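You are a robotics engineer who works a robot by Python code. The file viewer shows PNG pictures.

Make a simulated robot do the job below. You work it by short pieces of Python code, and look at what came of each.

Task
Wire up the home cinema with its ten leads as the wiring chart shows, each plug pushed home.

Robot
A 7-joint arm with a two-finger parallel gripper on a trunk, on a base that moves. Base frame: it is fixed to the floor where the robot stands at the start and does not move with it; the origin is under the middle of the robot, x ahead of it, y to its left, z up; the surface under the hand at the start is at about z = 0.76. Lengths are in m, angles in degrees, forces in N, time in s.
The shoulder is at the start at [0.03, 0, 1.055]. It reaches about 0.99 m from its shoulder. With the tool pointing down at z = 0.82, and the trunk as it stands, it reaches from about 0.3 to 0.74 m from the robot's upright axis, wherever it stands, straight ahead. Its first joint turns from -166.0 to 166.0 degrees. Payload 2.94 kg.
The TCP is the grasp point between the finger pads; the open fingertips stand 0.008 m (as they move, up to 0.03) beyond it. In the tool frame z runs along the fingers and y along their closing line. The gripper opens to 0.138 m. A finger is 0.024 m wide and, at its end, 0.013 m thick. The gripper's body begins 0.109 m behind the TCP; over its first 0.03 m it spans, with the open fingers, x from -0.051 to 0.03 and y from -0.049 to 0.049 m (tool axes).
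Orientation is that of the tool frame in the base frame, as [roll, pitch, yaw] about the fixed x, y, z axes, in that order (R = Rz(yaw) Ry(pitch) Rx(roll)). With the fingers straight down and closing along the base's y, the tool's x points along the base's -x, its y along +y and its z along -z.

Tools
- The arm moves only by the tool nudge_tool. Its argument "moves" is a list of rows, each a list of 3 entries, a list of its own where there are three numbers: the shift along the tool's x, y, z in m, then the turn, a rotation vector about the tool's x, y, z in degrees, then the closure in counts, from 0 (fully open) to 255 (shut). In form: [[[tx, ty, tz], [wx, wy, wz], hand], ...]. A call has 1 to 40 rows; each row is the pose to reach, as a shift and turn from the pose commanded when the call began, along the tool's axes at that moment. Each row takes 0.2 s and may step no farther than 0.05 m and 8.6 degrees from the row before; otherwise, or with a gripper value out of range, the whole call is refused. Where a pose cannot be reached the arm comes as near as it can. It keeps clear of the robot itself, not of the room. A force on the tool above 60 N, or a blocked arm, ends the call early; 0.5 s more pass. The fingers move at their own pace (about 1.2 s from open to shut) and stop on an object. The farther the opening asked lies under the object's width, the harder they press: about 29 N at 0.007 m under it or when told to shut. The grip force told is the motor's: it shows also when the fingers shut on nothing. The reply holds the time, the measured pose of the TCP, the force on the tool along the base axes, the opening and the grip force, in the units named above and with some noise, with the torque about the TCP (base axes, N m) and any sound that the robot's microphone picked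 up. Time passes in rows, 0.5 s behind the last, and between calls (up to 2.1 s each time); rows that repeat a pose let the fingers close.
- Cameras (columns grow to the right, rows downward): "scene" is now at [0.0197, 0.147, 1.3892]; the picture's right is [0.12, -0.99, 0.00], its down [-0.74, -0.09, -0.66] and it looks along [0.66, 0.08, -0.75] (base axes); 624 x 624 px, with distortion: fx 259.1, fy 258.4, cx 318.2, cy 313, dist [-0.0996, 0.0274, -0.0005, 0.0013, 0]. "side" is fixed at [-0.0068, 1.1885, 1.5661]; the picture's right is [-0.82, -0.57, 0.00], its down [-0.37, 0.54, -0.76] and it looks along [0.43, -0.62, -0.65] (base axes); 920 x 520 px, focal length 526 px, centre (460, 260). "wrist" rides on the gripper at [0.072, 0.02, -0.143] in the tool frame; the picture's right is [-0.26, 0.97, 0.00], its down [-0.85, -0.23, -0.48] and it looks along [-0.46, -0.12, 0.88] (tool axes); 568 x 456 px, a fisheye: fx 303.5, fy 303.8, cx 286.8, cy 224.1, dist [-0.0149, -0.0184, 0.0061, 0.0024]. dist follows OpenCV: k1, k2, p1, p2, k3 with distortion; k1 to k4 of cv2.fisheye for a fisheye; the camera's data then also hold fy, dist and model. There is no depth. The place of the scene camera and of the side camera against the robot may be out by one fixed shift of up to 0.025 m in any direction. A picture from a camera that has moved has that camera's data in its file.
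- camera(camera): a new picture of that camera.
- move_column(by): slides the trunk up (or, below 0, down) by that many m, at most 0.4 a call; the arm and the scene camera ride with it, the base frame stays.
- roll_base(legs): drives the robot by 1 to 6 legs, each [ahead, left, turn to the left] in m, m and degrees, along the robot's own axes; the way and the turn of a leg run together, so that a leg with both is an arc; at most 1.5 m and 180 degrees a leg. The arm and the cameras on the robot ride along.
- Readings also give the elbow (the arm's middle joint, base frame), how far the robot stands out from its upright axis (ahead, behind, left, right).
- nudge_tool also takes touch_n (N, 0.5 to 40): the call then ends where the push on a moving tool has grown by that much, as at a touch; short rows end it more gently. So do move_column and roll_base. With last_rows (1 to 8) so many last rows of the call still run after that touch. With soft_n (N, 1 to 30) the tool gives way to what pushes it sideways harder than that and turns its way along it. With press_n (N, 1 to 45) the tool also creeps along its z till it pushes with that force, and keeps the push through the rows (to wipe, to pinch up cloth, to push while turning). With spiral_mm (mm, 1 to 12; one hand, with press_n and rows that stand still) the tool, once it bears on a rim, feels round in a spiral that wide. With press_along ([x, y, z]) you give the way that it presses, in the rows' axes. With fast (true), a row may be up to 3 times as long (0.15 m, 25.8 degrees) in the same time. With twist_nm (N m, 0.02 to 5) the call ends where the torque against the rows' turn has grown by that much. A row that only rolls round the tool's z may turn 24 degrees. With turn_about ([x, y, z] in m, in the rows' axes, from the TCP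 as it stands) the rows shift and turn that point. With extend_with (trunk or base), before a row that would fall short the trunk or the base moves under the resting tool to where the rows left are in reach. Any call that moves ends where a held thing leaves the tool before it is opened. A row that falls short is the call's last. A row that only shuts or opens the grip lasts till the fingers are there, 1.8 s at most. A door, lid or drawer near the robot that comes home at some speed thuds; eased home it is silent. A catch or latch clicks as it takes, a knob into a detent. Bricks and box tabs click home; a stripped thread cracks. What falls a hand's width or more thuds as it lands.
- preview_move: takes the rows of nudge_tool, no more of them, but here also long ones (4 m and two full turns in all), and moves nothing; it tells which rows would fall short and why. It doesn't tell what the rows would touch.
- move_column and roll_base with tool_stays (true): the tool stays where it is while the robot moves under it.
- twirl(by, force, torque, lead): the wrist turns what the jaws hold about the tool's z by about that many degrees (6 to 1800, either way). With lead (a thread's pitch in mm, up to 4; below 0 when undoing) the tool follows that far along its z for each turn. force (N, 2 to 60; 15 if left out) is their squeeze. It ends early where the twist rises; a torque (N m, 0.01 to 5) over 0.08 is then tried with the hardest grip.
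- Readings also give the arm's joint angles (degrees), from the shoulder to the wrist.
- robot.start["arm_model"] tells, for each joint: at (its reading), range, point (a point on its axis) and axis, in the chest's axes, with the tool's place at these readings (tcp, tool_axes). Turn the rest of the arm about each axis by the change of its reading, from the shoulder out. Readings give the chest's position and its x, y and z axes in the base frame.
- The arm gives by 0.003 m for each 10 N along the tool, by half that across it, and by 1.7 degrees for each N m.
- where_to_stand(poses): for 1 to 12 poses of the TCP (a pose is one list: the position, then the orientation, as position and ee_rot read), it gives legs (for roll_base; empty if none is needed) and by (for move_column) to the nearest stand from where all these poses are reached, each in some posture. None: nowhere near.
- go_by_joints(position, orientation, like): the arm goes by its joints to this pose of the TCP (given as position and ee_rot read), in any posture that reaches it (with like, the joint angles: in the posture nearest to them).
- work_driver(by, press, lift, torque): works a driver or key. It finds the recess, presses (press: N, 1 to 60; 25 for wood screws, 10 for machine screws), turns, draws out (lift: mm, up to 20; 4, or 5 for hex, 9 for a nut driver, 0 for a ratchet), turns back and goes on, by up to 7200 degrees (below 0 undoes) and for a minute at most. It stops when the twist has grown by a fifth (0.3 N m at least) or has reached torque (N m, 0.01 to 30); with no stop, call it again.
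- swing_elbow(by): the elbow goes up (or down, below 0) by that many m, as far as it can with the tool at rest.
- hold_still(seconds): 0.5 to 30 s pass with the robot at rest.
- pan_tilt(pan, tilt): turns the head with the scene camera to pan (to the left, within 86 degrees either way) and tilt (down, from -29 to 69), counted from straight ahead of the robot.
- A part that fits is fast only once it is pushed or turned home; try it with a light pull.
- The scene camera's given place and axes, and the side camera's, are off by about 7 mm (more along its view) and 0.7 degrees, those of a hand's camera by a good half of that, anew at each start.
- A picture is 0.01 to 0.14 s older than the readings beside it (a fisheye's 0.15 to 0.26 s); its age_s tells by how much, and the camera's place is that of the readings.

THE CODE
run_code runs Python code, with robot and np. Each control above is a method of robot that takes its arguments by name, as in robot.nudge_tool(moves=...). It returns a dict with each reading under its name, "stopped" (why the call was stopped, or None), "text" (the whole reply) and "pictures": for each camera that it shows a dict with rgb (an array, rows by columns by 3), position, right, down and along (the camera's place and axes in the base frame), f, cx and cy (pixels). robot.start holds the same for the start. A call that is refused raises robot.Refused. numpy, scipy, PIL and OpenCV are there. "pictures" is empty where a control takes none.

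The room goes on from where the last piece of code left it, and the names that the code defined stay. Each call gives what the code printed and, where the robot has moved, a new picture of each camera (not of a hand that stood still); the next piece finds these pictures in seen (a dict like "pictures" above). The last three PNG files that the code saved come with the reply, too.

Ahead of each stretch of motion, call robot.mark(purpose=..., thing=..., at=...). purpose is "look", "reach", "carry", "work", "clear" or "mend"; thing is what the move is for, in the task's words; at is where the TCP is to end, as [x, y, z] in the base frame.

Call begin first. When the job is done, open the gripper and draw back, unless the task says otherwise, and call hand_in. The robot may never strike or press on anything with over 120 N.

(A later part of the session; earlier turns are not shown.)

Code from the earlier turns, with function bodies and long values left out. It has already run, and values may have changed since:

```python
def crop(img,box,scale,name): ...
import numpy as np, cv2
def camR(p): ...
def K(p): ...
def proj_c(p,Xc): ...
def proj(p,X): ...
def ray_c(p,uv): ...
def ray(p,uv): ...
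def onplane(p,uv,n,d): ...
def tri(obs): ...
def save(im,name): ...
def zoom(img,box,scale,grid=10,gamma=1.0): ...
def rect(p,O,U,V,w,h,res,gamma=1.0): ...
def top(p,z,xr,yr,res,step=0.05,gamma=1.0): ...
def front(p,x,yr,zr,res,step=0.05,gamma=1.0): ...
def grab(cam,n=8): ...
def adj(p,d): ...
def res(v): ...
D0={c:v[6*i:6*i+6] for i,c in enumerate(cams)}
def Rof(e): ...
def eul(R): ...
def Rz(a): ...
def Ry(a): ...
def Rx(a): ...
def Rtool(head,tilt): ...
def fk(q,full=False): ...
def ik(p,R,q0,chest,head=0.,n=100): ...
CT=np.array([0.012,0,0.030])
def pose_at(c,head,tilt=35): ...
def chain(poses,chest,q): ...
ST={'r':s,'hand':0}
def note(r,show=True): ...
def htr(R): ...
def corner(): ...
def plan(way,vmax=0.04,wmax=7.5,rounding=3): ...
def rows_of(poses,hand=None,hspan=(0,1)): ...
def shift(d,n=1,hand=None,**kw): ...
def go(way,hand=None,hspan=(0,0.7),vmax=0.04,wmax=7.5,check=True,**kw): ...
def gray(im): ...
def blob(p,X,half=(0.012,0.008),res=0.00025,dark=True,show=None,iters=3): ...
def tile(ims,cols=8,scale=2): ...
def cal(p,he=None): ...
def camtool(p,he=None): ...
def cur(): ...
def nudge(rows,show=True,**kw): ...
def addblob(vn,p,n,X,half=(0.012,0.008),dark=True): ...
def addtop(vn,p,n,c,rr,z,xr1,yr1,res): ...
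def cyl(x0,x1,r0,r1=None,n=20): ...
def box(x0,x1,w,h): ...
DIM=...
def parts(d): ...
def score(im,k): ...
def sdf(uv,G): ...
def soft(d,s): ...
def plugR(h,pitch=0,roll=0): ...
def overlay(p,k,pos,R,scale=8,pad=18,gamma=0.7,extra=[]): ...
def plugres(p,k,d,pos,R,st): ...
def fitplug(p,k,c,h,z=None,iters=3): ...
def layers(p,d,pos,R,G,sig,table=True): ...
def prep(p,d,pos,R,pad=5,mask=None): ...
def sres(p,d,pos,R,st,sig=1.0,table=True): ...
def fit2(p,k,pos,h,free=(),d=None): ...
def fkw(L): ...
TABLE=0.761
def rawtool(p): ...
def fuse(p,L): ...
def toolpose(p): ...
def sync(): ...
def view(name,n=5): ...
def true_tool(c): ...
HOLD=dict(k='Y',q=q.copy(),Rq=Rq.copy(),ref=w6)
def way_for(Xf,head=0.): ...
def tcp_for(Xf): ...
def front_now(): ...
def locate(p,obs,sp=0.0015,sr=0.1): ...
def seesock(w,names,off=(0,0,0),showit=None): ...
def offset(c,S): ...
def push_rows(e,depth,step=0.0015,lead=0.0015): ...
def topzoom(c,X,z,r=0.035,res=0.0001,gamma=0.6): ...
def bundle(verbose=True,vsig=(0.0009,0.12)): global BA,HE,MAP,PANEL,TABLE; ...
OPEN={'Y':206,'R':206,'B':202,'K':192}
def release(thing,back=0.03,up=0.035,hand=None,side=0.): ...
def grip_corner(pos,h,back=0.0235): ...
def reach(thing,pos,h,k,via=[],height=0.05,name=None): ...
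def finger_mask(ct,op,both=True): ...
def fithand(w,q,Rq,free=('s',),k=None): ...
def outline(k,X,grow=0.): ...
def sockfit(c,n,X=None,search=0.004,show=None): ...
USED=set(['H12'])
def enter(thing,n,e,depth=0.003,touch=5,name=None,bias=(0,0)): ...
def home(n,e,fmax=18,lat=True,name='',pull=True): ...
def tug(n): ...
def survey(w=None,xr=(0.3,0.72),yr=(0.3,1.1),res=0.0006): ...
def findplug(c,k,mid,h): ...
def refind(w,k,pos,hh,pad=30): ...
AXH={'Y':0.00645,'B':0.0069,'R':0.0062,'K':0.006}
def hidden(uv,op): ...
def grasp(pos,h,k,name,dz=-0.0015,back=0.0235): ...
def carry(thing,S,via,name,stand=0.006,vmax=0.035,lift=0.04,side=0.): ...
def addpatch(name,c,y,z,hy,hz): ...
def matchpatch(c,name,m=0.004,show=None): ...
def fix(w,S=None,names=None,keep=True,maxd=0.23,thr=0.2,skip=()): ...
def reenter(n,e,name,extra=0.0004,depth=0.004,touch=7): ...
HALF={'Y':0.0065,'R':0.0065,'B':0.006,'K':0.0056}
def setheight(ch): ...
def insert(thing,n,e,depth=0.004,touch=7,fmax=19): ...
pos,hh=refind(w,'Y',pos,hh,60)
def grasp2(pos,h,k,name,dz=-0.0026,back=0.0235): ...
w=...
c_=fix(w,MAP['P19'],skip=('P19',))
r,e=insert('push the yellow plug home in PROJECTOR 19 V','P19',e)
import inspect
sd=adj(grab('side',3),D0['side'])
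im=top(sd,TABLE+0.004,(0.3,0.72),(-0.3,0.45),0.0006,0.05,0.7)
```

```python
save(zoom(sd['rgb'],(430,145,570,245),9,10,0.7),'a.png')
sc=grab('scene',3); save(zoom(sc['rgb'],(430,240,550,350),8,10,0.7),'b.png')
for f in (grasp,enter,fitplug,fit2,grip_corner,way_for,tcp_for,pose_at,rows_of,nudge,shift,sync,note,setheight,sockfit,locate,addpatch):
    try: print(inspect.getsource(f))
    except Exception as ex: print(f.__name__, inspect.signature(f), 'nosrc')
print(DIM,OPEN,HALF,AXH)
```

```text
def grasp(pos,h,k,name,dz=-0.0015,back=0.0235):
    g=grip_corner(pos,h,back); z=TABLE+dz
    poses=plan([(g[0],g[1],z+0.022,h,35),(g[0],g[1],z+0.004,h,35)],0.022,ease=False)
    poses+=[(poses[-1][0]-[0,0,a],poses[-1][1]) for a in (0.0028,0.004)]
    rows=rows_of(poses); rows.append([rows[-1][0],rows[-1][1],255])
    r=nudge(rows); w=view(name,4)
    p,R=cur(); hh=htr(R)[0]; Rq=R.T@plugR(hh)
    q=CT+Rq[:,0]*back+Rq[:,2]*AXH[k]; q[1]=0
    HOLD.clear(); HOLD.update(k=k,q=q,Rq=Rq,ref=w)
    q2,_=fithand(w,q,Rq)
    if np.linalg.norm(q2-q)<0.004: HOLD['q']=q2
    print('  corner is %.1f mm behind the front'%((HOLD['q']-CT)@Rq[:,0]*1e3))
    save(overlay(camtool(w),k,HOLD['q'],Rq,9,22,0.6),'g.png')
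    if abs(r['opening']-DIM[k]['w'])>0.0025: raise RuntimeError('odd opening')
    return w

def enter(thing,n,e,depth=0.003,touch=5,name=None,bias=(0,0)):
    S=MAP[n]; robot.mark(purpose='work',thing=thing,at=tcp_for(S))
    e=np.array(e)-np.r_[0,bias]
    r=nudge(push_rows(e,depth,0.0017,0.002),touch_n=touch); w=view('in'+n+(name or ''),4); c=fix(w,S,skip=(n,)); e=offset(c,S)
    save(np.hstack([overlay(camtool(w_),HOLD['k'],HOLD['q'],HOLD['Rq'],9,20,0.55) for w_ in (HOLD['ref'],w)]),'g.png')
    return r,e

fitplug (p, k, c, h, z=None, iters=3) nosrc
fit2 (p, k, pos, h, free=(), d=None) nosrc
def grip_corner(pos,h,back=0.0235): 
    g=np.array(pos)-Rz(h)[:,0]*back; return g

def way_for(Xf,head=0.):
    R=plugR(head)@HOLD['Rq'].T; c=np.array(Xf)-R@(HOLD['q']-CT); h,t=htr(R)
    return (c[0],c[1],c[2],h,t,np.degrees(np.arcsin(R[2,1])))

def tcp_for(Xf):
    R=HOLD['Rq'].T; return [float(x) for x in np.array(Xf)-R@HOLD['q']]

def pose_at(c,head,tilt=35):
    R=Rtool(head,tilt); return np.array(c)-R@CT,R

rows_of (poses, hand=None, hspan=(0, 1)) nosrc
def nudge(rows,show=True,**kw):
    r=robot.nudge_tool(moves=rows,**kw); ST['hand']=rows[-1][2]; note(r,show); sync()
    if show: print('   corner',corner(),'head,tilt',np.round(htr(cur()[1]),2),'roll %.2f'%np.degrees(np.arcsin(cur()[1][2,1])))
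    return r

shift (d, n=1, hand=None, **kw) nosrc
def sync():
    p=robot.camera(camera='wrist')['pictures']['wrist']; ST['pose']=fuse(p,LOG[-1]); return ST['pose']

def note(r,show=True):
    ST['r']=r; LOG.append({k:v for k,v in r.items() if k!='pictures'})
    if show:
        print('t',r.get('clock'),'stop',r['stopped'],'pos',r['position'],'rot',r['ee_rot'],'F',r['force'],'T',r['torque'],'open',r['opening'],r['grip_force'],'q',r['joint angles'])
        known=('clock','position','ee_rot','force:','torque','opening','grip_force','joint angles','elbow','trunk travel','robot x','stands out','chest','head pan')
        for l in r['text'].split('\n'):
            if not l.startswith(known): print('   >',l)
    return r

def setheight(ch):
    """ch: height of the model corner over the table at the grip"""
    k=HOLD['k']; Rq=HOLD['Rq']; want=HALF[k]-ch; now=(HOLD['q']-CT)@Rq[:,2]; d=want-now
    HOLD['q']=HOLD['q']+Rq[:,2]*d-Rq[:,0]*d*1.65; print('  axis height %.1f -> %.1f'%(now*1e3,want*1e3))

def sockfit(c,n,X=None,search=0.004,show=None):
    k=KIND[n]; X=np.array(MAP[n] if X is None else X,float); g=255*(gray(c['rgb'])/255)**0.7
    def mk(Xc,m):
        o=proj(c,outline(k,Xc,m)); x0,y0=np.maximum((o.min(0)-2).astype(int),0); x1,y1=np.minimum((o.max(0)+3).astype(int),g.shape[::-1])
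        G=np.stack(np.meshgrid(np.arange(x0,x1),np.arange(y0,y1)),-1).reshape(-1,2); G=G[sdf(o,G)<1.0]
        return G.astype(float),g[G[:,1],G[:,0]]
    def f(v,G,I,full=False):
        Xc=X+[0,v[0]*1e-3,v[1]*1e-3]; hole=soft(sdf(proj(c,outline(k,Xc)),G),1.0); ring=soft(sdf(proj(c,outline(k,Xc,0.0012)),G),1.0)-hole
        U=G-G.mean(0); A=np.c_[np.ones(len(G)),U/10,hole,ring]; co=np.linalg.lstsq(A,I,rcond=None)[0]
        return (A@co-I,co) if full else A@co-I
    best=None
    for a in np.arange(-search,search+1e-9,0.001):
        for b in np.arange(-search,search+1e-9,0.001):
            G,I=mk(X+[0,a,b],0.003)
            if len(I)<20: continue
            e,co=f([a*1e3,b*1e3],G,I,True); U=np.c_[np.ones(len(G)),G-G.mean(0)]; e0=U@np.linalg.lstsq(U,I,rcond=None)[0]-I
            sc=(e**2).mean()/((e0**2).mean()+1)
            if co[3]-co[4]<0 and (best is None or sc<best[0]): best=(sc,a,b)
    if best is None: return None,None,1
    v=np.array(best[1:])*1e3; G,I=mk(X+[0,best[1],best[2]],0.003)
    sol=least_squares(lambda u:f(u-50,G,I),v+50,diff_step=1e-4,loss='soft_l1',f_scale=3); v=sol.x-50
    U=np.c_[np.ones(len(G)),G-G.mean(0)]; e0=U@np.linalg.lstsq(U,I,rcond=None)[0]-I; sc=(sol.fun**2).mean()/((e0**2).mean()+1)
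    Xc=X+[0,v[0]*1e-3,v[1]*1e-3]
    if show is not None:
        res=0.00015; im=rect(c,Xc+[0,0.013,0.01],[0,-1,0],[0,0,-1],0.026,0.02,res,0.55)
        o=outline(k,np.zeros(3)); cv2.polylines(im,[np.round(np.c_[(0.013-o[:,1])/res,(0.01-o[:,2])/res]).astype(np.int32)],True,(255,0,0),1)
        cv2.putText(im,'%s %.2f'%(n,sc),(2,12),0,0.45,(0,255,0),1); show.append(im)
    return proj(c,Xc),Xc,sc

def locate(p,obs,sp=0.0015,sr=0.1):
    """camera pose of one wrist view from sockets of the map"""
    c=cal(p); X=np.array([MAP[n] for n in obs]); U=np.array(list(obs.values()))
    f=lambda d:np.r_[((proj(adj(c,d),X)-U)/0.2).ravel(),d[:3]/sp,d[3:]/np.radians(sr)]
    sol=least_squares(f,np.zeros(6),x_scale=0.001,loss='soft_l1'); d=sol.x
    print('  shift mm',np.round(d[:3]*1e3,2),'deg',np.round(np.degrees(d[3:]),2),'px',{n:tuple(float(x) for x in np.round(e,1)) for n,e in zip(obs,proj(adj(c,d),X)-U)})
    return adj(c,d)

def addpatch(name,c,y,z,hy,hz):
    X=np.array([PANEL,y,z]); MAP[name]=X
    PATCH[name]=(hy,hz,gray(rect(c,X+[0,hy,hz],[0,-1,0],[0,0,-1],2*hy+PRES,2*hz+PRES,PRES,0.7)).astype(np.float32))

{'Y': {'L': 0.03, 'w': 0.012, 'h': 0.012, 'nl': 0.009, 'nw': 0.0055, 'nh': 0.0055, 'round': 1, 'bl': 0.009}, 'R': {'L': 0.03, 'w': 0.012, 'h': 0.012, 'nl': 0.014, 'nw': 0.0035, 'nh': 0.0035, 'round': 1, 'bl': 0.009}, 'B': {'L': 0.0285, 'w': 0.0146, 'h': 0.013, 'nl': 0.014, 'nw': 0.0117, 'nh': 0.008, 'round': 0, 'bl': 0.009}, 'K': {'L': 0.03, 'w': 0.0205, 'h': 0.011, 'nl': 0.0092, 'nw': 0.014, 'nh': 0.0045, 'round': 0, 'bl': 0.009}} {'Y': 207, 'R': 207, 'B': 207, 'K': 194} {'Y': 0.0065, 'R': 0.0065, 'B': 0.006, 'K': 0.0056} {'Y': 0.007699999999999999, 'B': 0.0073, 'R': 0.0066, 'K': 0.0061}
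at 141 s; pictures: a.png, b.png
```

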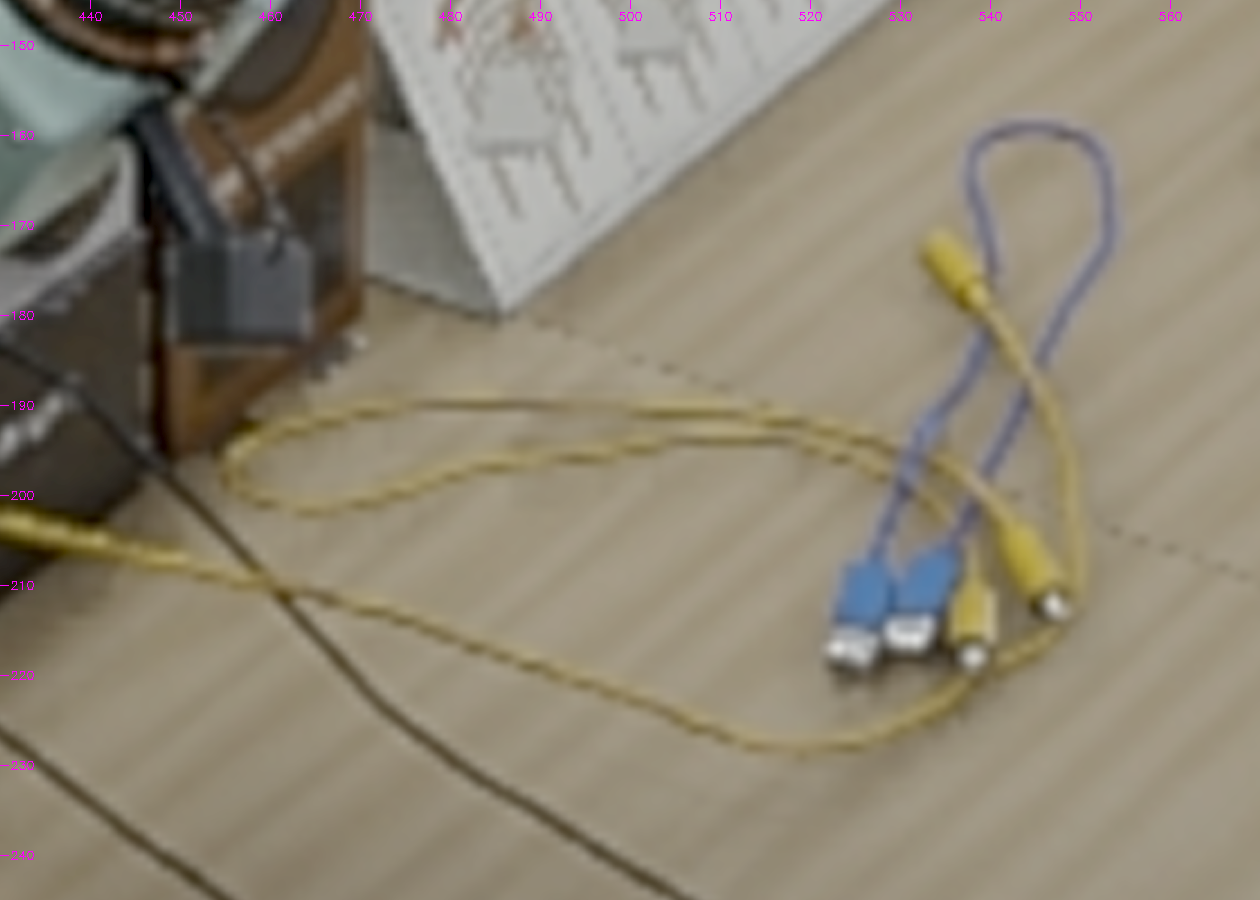

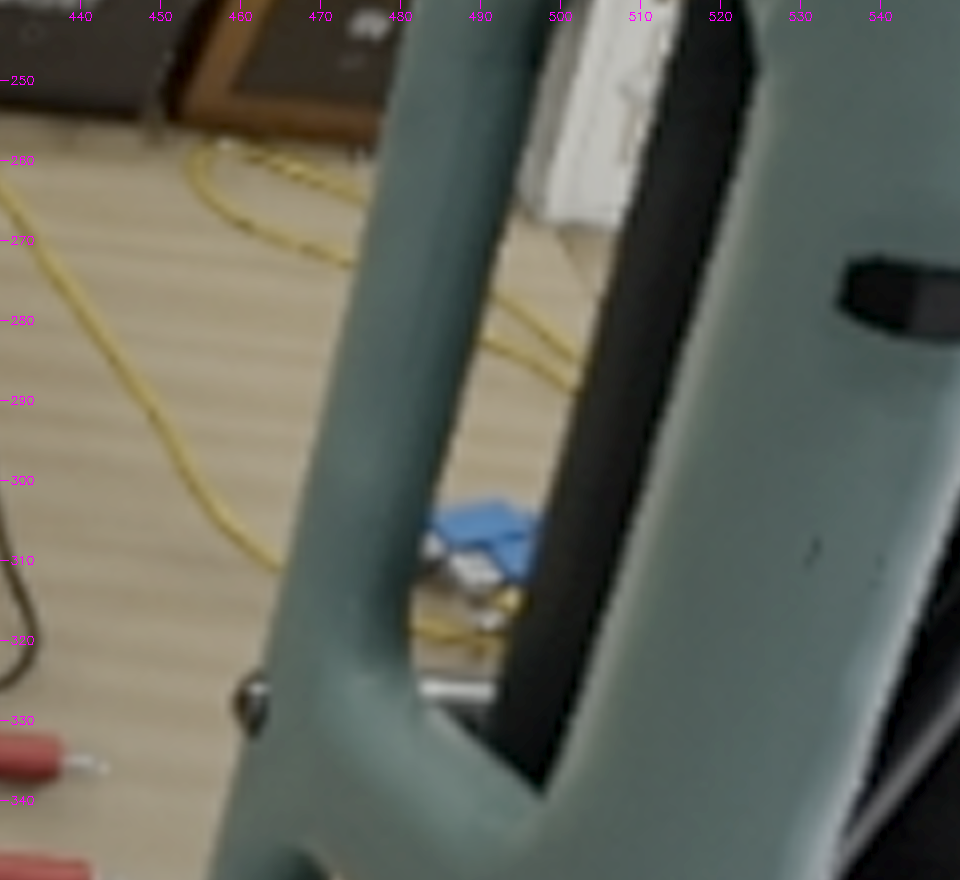

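```python
pos,hh=findplug(sd,'Y',np.array([0.553,-0.046]),-52)
r=release('yellow plug in PROJECTOR 19 V',back=0.03,up=0.03)
w=reach('other plug of the yellow lead (19 V)',pos,hh,'Y',via=[(0.59,0.30,0.925,-15,35),(0.545,0.06,0.87,-45,35)],name='preY3b')
pos,hh=refind(w,'Y',pos,hh,45)
```

```text
plug Y [ 0.5573 -0.0411  0.7662] -39.5 rms 8.3
t 143.6 stop None pos [0.635, 0.4, 0.9482] rot [-180.0, 35.0, -179.6] F [-0.8, 0.2, 0.0] T [-0.01, 0.05, 0.0] open 0.0258 0.1 q [-4.8, 14.4, -4.1, 93.2, 0.7, 37.5, 0.6]
   > joints allow a turn about the tool's z of: [210.0, -210.0]
   corner [0.6417 0.3998 0.9174] head,tilt [ 0.4  34.93] roll -0.01
t 146.8 stop None pos [0.5305, -0.0188, 0.8417] rot [179.8, 35.0, 140.0] F [0.1, 0.5, 0.0] T [-0.03, -0.03, -0.01] open 0.0258 0.1 q [29.3, 25.5, -10.9, 95.8, 8.3, 24.2, -3.9]
   > joints allow a turn about the tool's z of: [220.0, -220.0]
   corner [ 0.5372 -0.0239  0.811 ] head,tilt [-39.91  35.02] roll 0.12
  plug Y [ 0.5647 -0.0476  0.7662] -38.3 rms 8.5
at 147 s; pictures: scene, wrist, side, a.png
```

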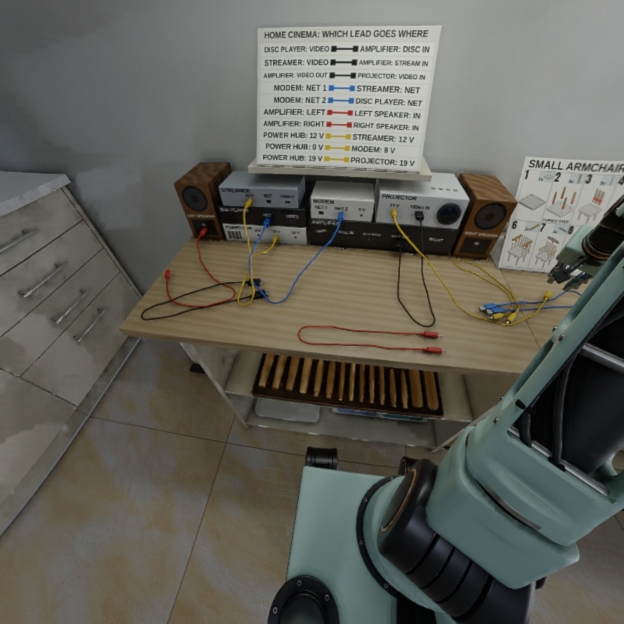

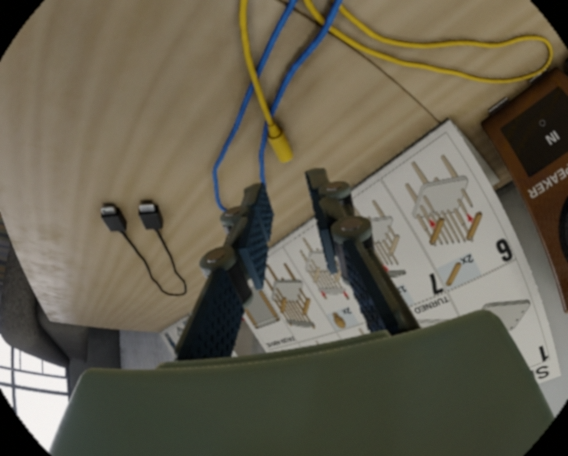

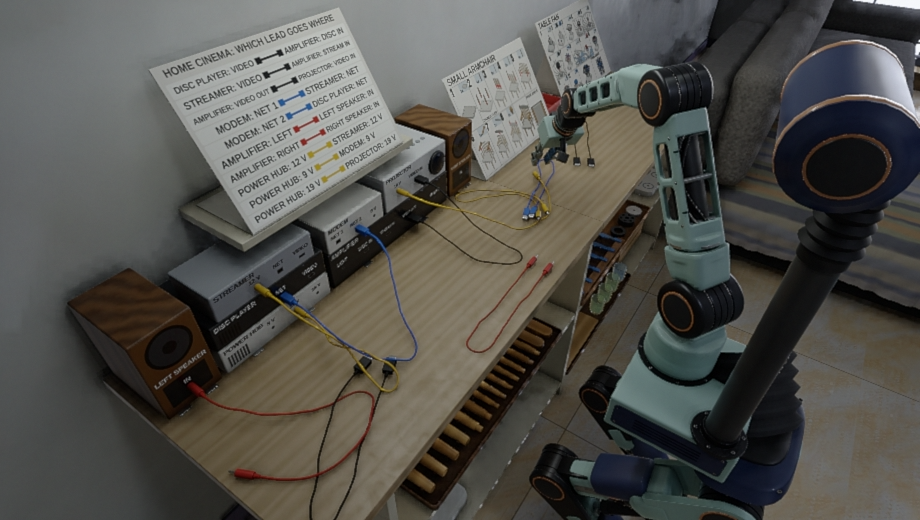

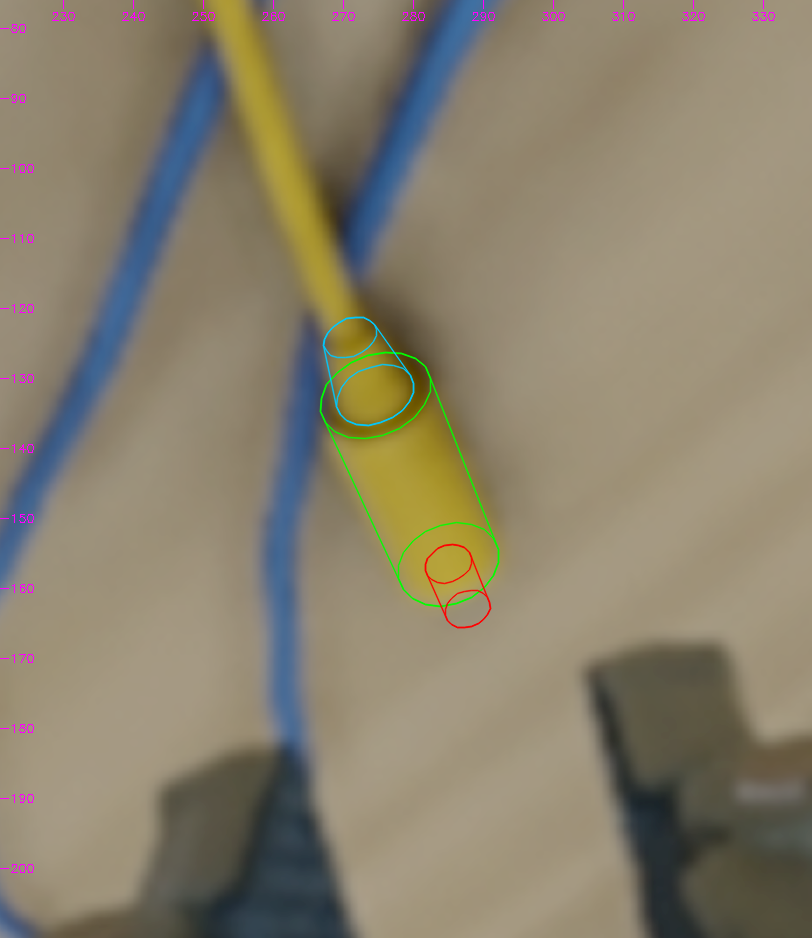

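```python
c=cal(w)
def local(c,pos,hh,z=0.002,ar=(-0.07,0.05),br=0.05,res=0.00013):
    ex=Rz(hh)[:,0]; ey=Rz(hh)[:,1]
    o=np.r_[pos[:2],TABLE+z]+ex*ar[1]+ey*br
    im=rect(c,o,-ey,-ex,2*br,ar[1]-ar[0],res,0.7).copy()
    for a in np.arange(ar[0],ar[1]+1e-9,0.01):
        v=int((ar[1]-a)/res); cv2.line(im,(0,v),(10,v),(255,0,255),1); cv2.putText(im,'%d'%round(a*1e3),(12,v+4),0,0.4,(255,0,255),1)
    for b in np.arange(-br,br+1e-9,0.01):
        u=int((br-b)/res); cv2.line(im,(u,0),(u,10),(255,0,255),1); cv2.putText(im,'%d'%round(b*1e3),(u-8,22),0,0.4,(255,0,255),1)
    P=lambda a,b:(int((br-b)/res),int((ar[1]-a)/res))
    cv2.rectangle(im,P(0,0.0065),P(-0.03,-0.0065),(0,255,0),1)
    return im
save(np.hstack([local(c,pos,hh),local(adj(grab('side',3),D0['side']),pos,hh)]),'a.png')
print(CT)
```

```text
[0.012 0.    0.03 ]
at 147 s; pictures: a.png
```

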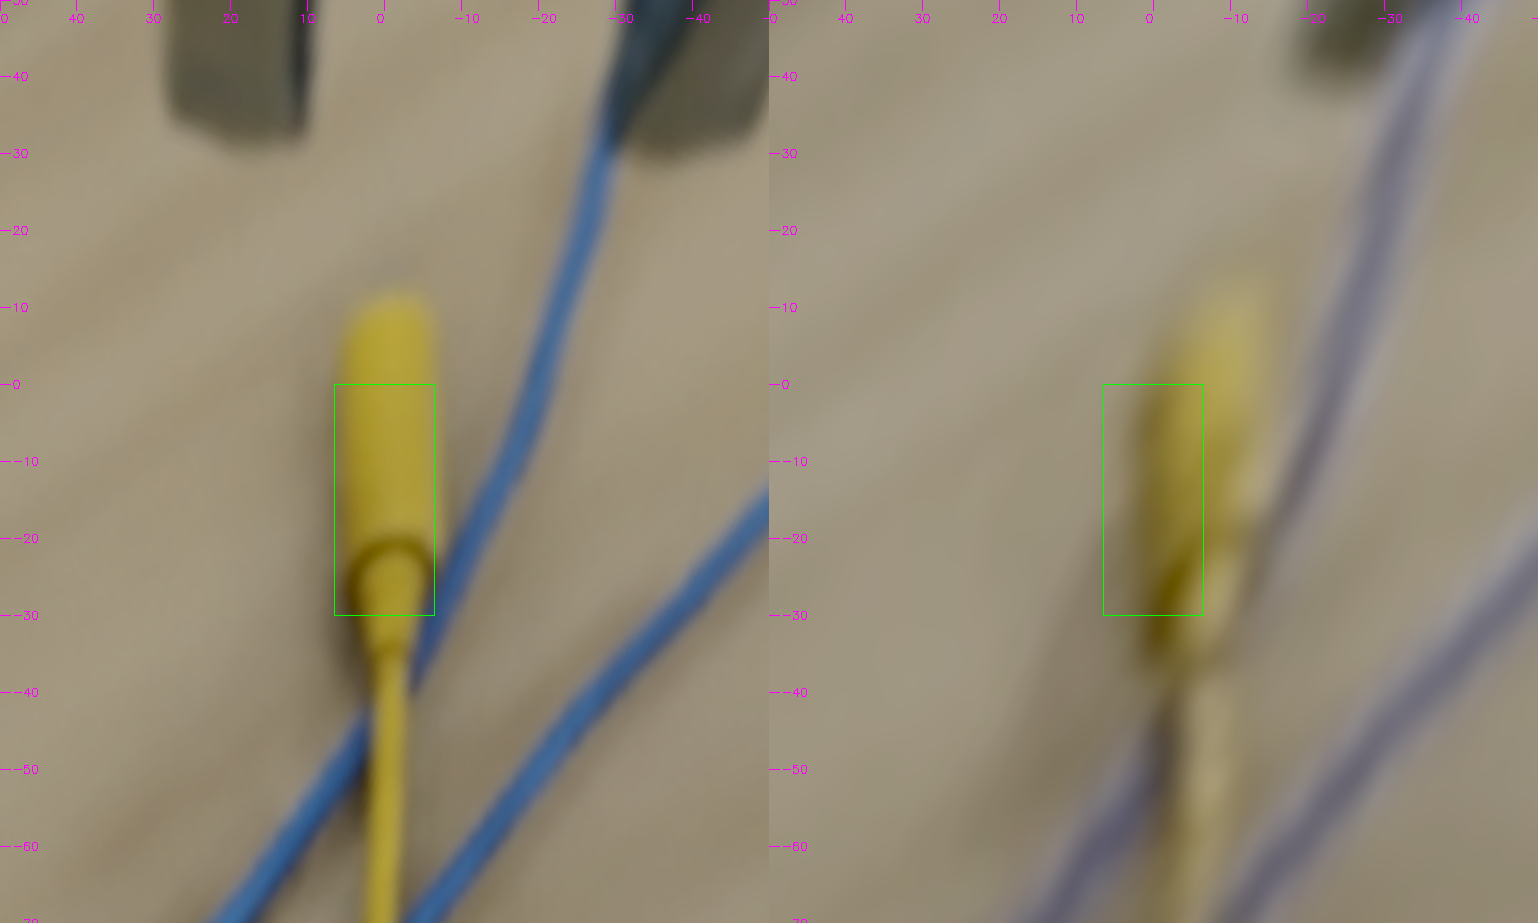

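```python
g=grip_corner(pos,hh,0.024); ey=Rz(hh)[:,1]; ex=Rz(hh)[:,0]
z=TABLE+0.0043
g2=g+ey*0.022-ex*0.0012; h2=hh+9
robot.mark(purpose='reach',thing='other plug of the yellow lead (19 V)',at=[float(x) for x in pose_at([g2[0],g2[1],TABLE],h2)[0]])
P=plan([(g[0],g[1],z+0.02,hh,35),(g[0],g[1],z+0.003,hh,35)],0.02,ease=False)
rows=rows_of(P+[pose_at([*(g+(g2-g)*a)[:2],z+dz],hh+9*a) for a,dz in ((0.0,0.0008),(0.12,0),(0.4,0),(0.7,0),(0.92,0),(1,0))])
for i in range(len(P),len(rows)): rows[i][2]=224
r=nudge(rows); w=view('sweepY3b'); c=cal(w)
p2=g2+Rz(h2)[:,0]*0.024
save(np.hstack([local(c,p2,h2),local(c,p2,h2,0.0065)]),'a.png')
save(zoom(w['rgb'],(220,100,350,240),7,10,0.6),'b.png')
```

```text
t 149.3 stop None pos [0.5513, -0.0112, 0.7953] rot [-180.0, 35.3, 150.9] F [-0.2, -0.7, 0.8] T [0.03, 0.04, -0.01] open 0.0168 0.1 q [40.6, 30.5, 2.5, 96.0, 12.0, 19.2, -19.3]
   > joints allow a turn about the tool's z of: [230.0, -210.0]
   corner [ 0.5579 -0.0151  0.7634] head,tilt [-29.25  35.23] roll -0.12
at 149 s; pictures: scene, wrist, side, a.png, b.png
```

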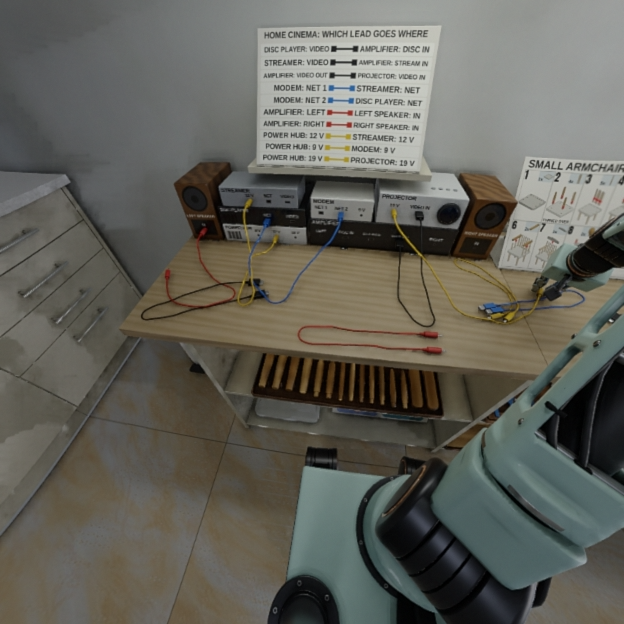

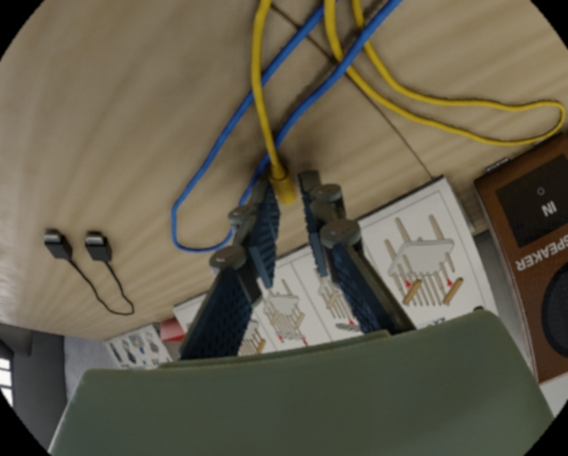

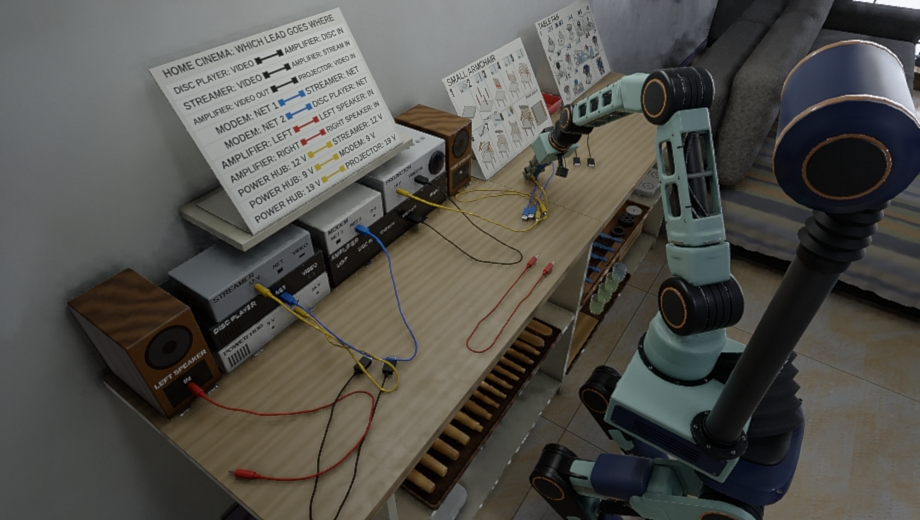

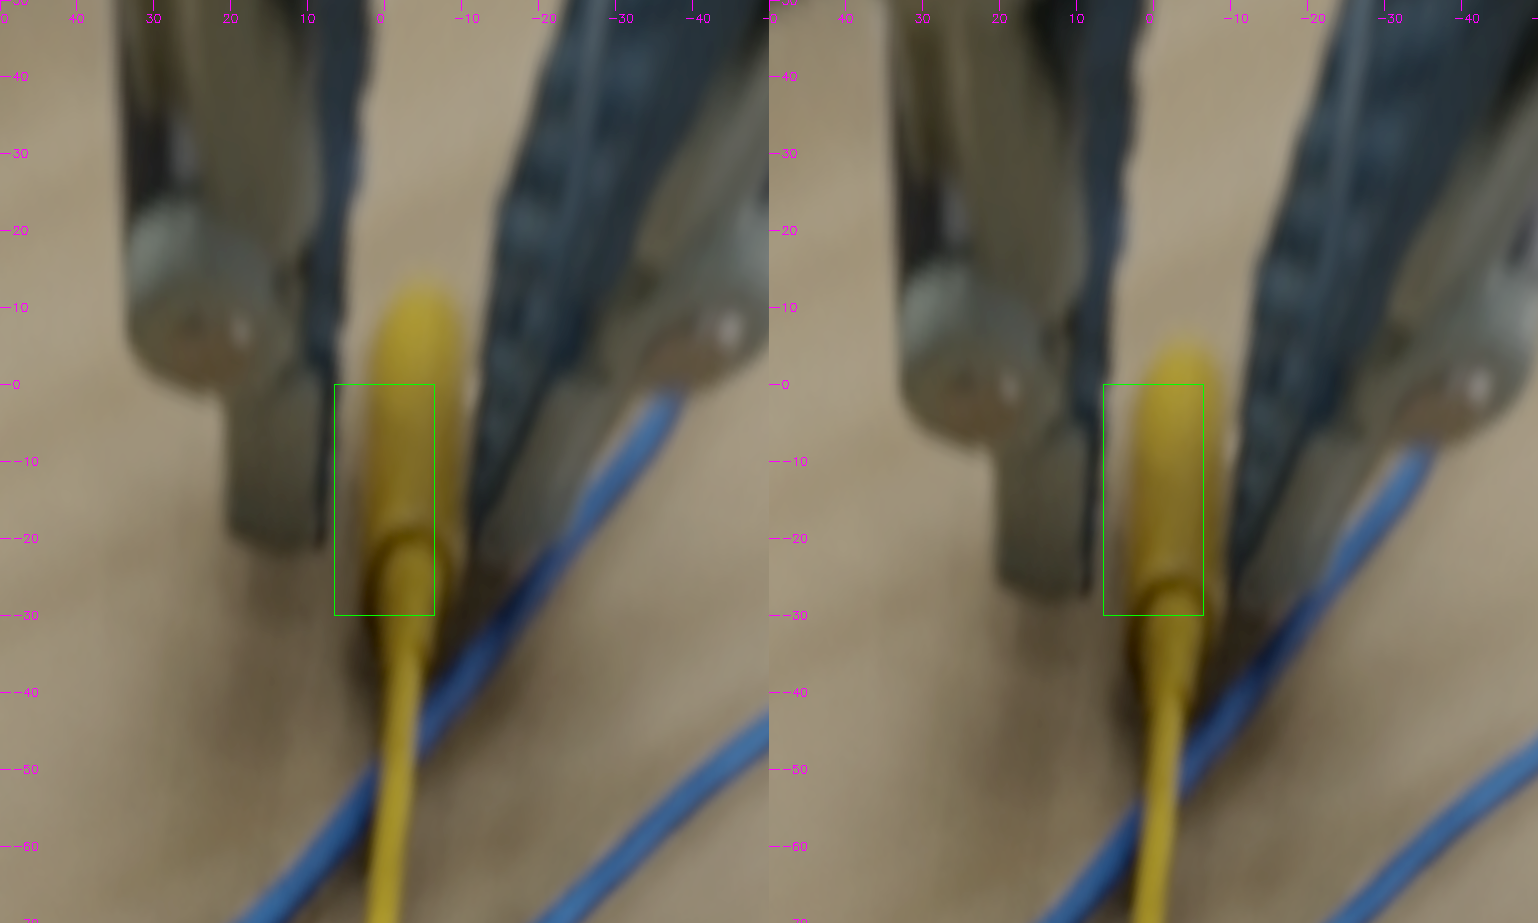

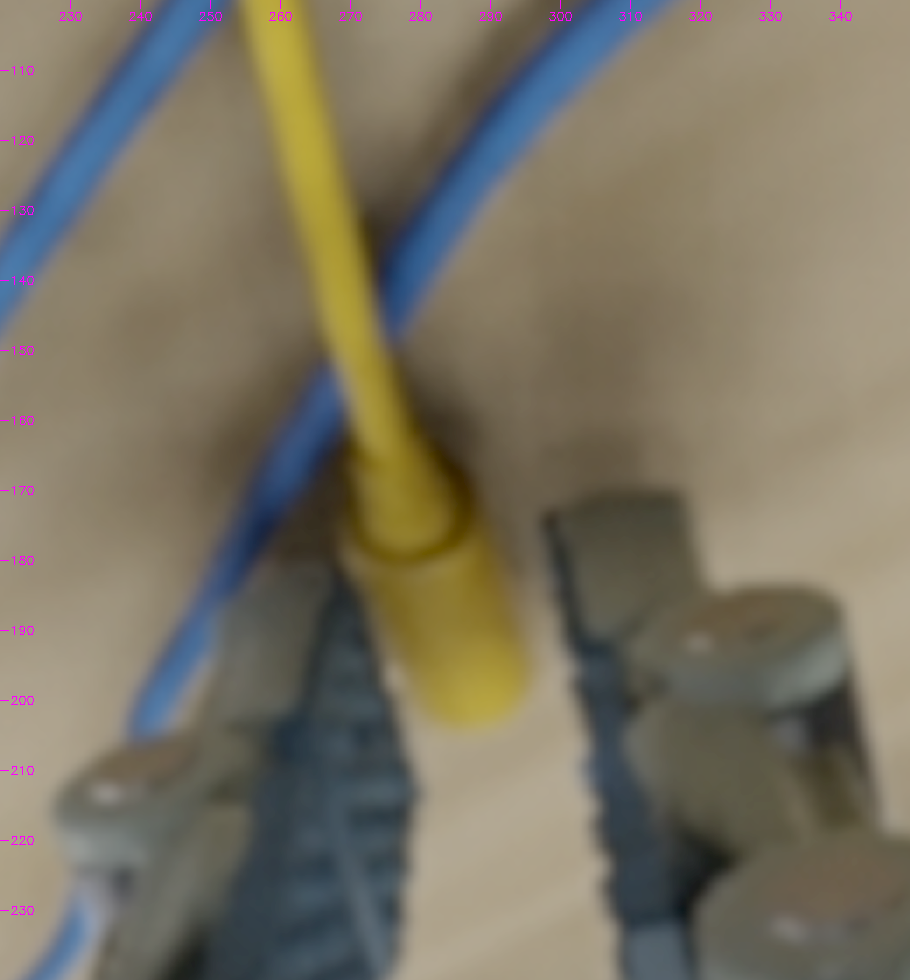

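```python
c=cal(w); pos2,hh2=findplug(c,'Y',p2-Rz(h2)[:,0]*0.015-Rz(h2)[:,1]*0.003,h2)
cn=corner(); h_,t_=htr(cur()[1]); print('corner rel plug',(cn-pos2)@Rz(hh2)*1e3,h_,hh2)
save(overlay(c,'Y',pos2,plugR(hh2),7,30),'a.png')
```

```text
plug Y [ 0.5746 -0.03    0.7662] -35.9 rms 14.0
corner rel plug [-22.197    2.3004  -2.7572] -29.25057351819167 -35.9264598340792
at 149 s; pictures: a.png
```

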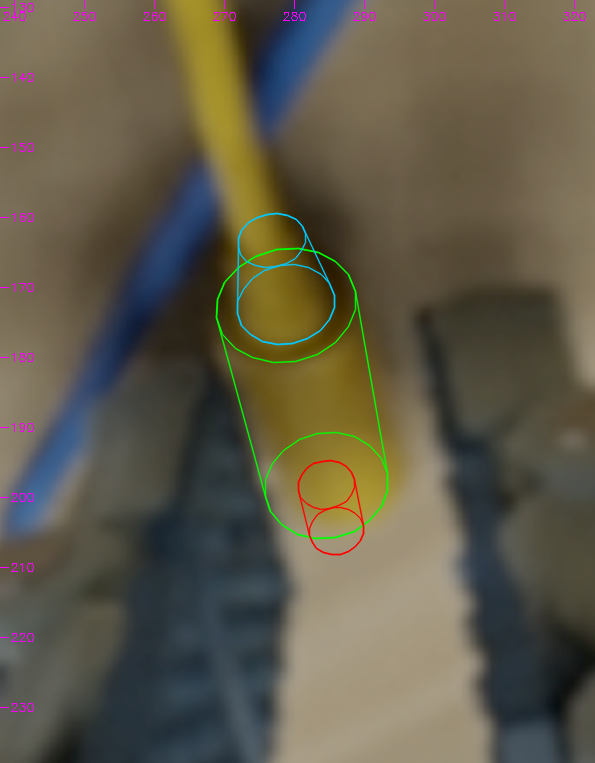

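```python
def settle(k,name,back):
    """after closing: set HOLD from the picture"""
    r=ST['r']; w=view(name,4); AXH[k]=HALF[k]+0.0012
    p,R=cur(); hh=htr(R)[0]; Rq=R.T@plugR(hh)
    q=CT+Rq[:,0]*back+Rq[:,2]*AXH[k]; q[1]=0
    HOLD.clear(); HOLD.update(k=k,q=q,Rq=Rq,ref=w)
    q2,_=fithand(w,q,Rq)
    if np.linalg.norm(q2-q)<0.004: HOLD['q']=q2
    print('  corner is %.1f mm behind the front'%((HOLD['q']-CT)@Rq[:,0]*1e3))
    save(overlay(camtool(w),k,HOLD['q'],Rq,9,22,0.6),'g.png')
    fz=r['force'][2]; setheight(-0.0013 if fz>2 else (-0.0010 if fz>1 else -0.0006))
    return w
cn=corner(); ex=Rz(h_)[:,0]; ey=Rz(h_)[:,1]
g3=cn+ey*0.005-ex*0.001
rows=rows_of([pose_at([*(cn+(g3-cn)*a)[:2],zz],h_) for a,zz in ((0.6,TABLE+0.0035),(1,TABLE+0.0012),(1,TABLE-0.0014),(1,TABLE-0.0026))])
rows.append([rows[-1][0],rows[-1][1],255])
r=nudge(rows); w=settle('Y','gY3b',0.0228)
```

```text
t 150.9 stop None pos [0.5543, -0.0057, 0.7907] rot [-179.9, 34.5, 150.8] F [0.6, -0.4, -0.5] T [0.01, -0.02, 0.04] open 0.0128 28.3 q [39.5, 30.9, 1.8, 95.9, 11.6, 19.3, -18.4]
   > joints allow a turn about the tool's z of: [230.0, -210.0]
   corner [ 0.5595 -0.0108  0.7585] head,tilt [-29.33  34.57] roll -0.16
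  in hand {'s': np.float64(-0.96)} rms 11.7
  corner is 21.8 mm behind the front
  axis height 7.7 -> 7.1
at 151 s; pictures: scene, wrist, side, g.png
```

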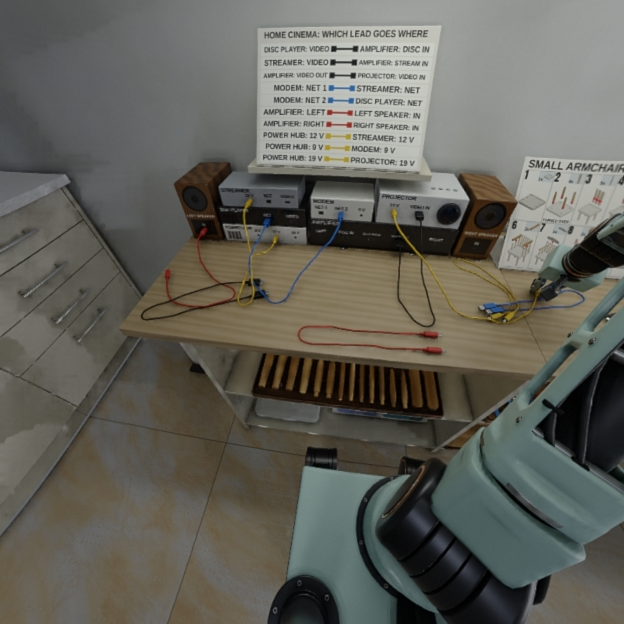

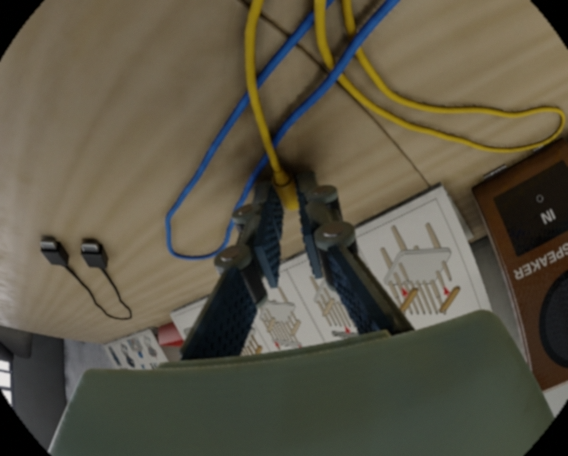

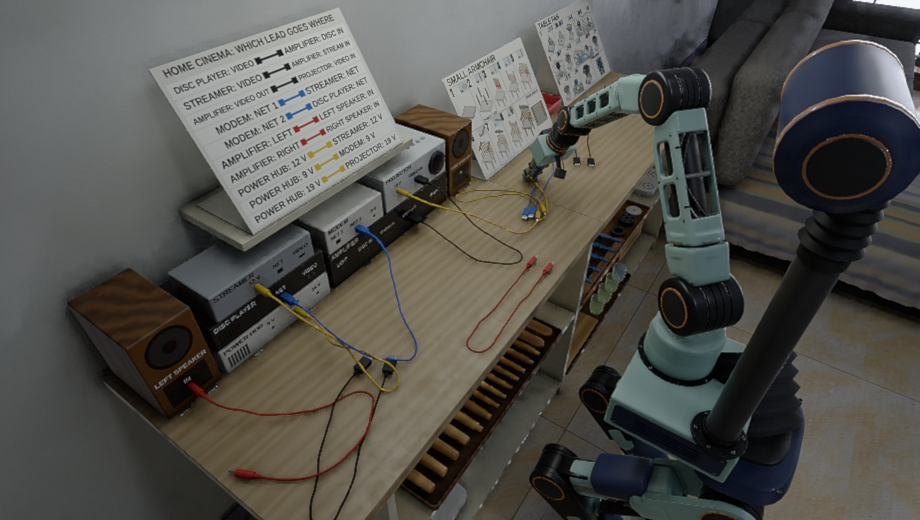

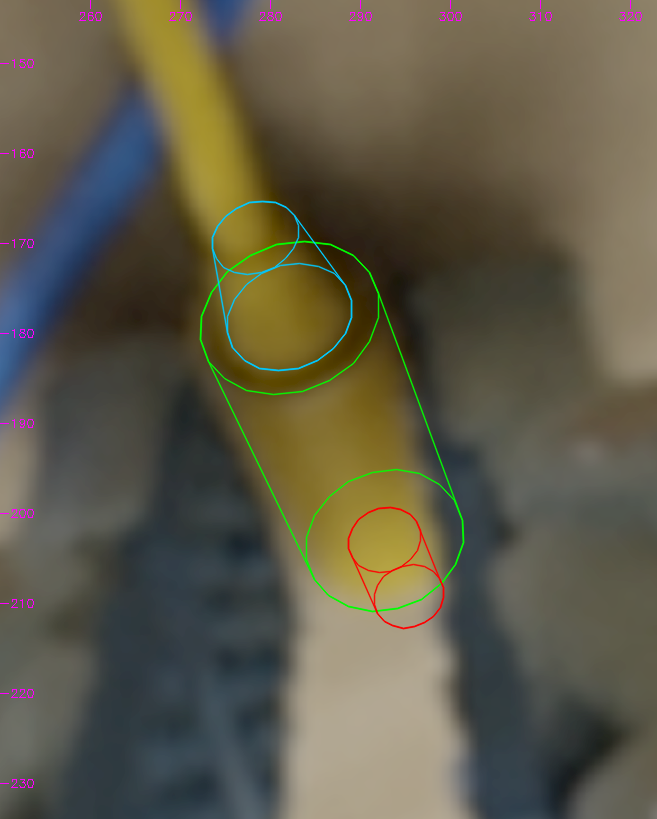

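```python
w=carry('yellow plug to POWER HUB 19 V',MAP['H19'],[(0.50,0.02,0.90,-25,35),(0.42,0.14,1.02,-15,35),(0.42,0.42,1.04,0,35),(0.50,0.63,0.92,5,35),(0.575,0.675,0.82,2,35)],'preH19',vmax=0.042)
c_=fix(w,MAP['H19'],skip=('H19',)); e=offset(c_,MAP['H19'])
```

```text
t 156.1 stop stopped in row 20: the arm was blocked (arm near the robot's body); the commanded pose is now the measured one pos [0.4447, 0.5036, 1.0212] rot [-179.6, 34.9, -177.8] F [-0.3, 0.4, -1.1] T [-0.08, -0.02, -0.09] open 0.0128 28.8 q [-20.9, -13.8, 1.1, 112.5, -15.3, 49.2, 27.0]
   > joints allow a turn about the tool's z of: [0.0, -210.0]
   > stops so far: 1
   > stopped in row 20: the arm was blocked (arm near the robot's body); the commanded pose is now the measured one
   corner [0.4512 0.5031 0.989 ] head,tilt [ 1.93 34.9 ] roll -0.39
  nose-socket mm [-210.1  -176.46  208.76] plug roll,pitch(down+),yaw [-0.22 -0.35  1.96]
  shift mm [-1.49  0.06  2.98] deg [ 0.09 -0.04  0.03] px {'H9': (-0.0, -0.1), 'SNET': (0.1, 0.1), 'MN1': (-0.0, -0.1), 'SVID': (0.0, 0.1), 'ALEFT': (-0.1, 0.0)}
  nose-socket mm [-211.52 -176.14  211.84] plug roll,pitch(down+),yaw [-0.13 -0.39  1.99]
at 156 s; pictures: scene, wrist, side, f.png, g.png
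```

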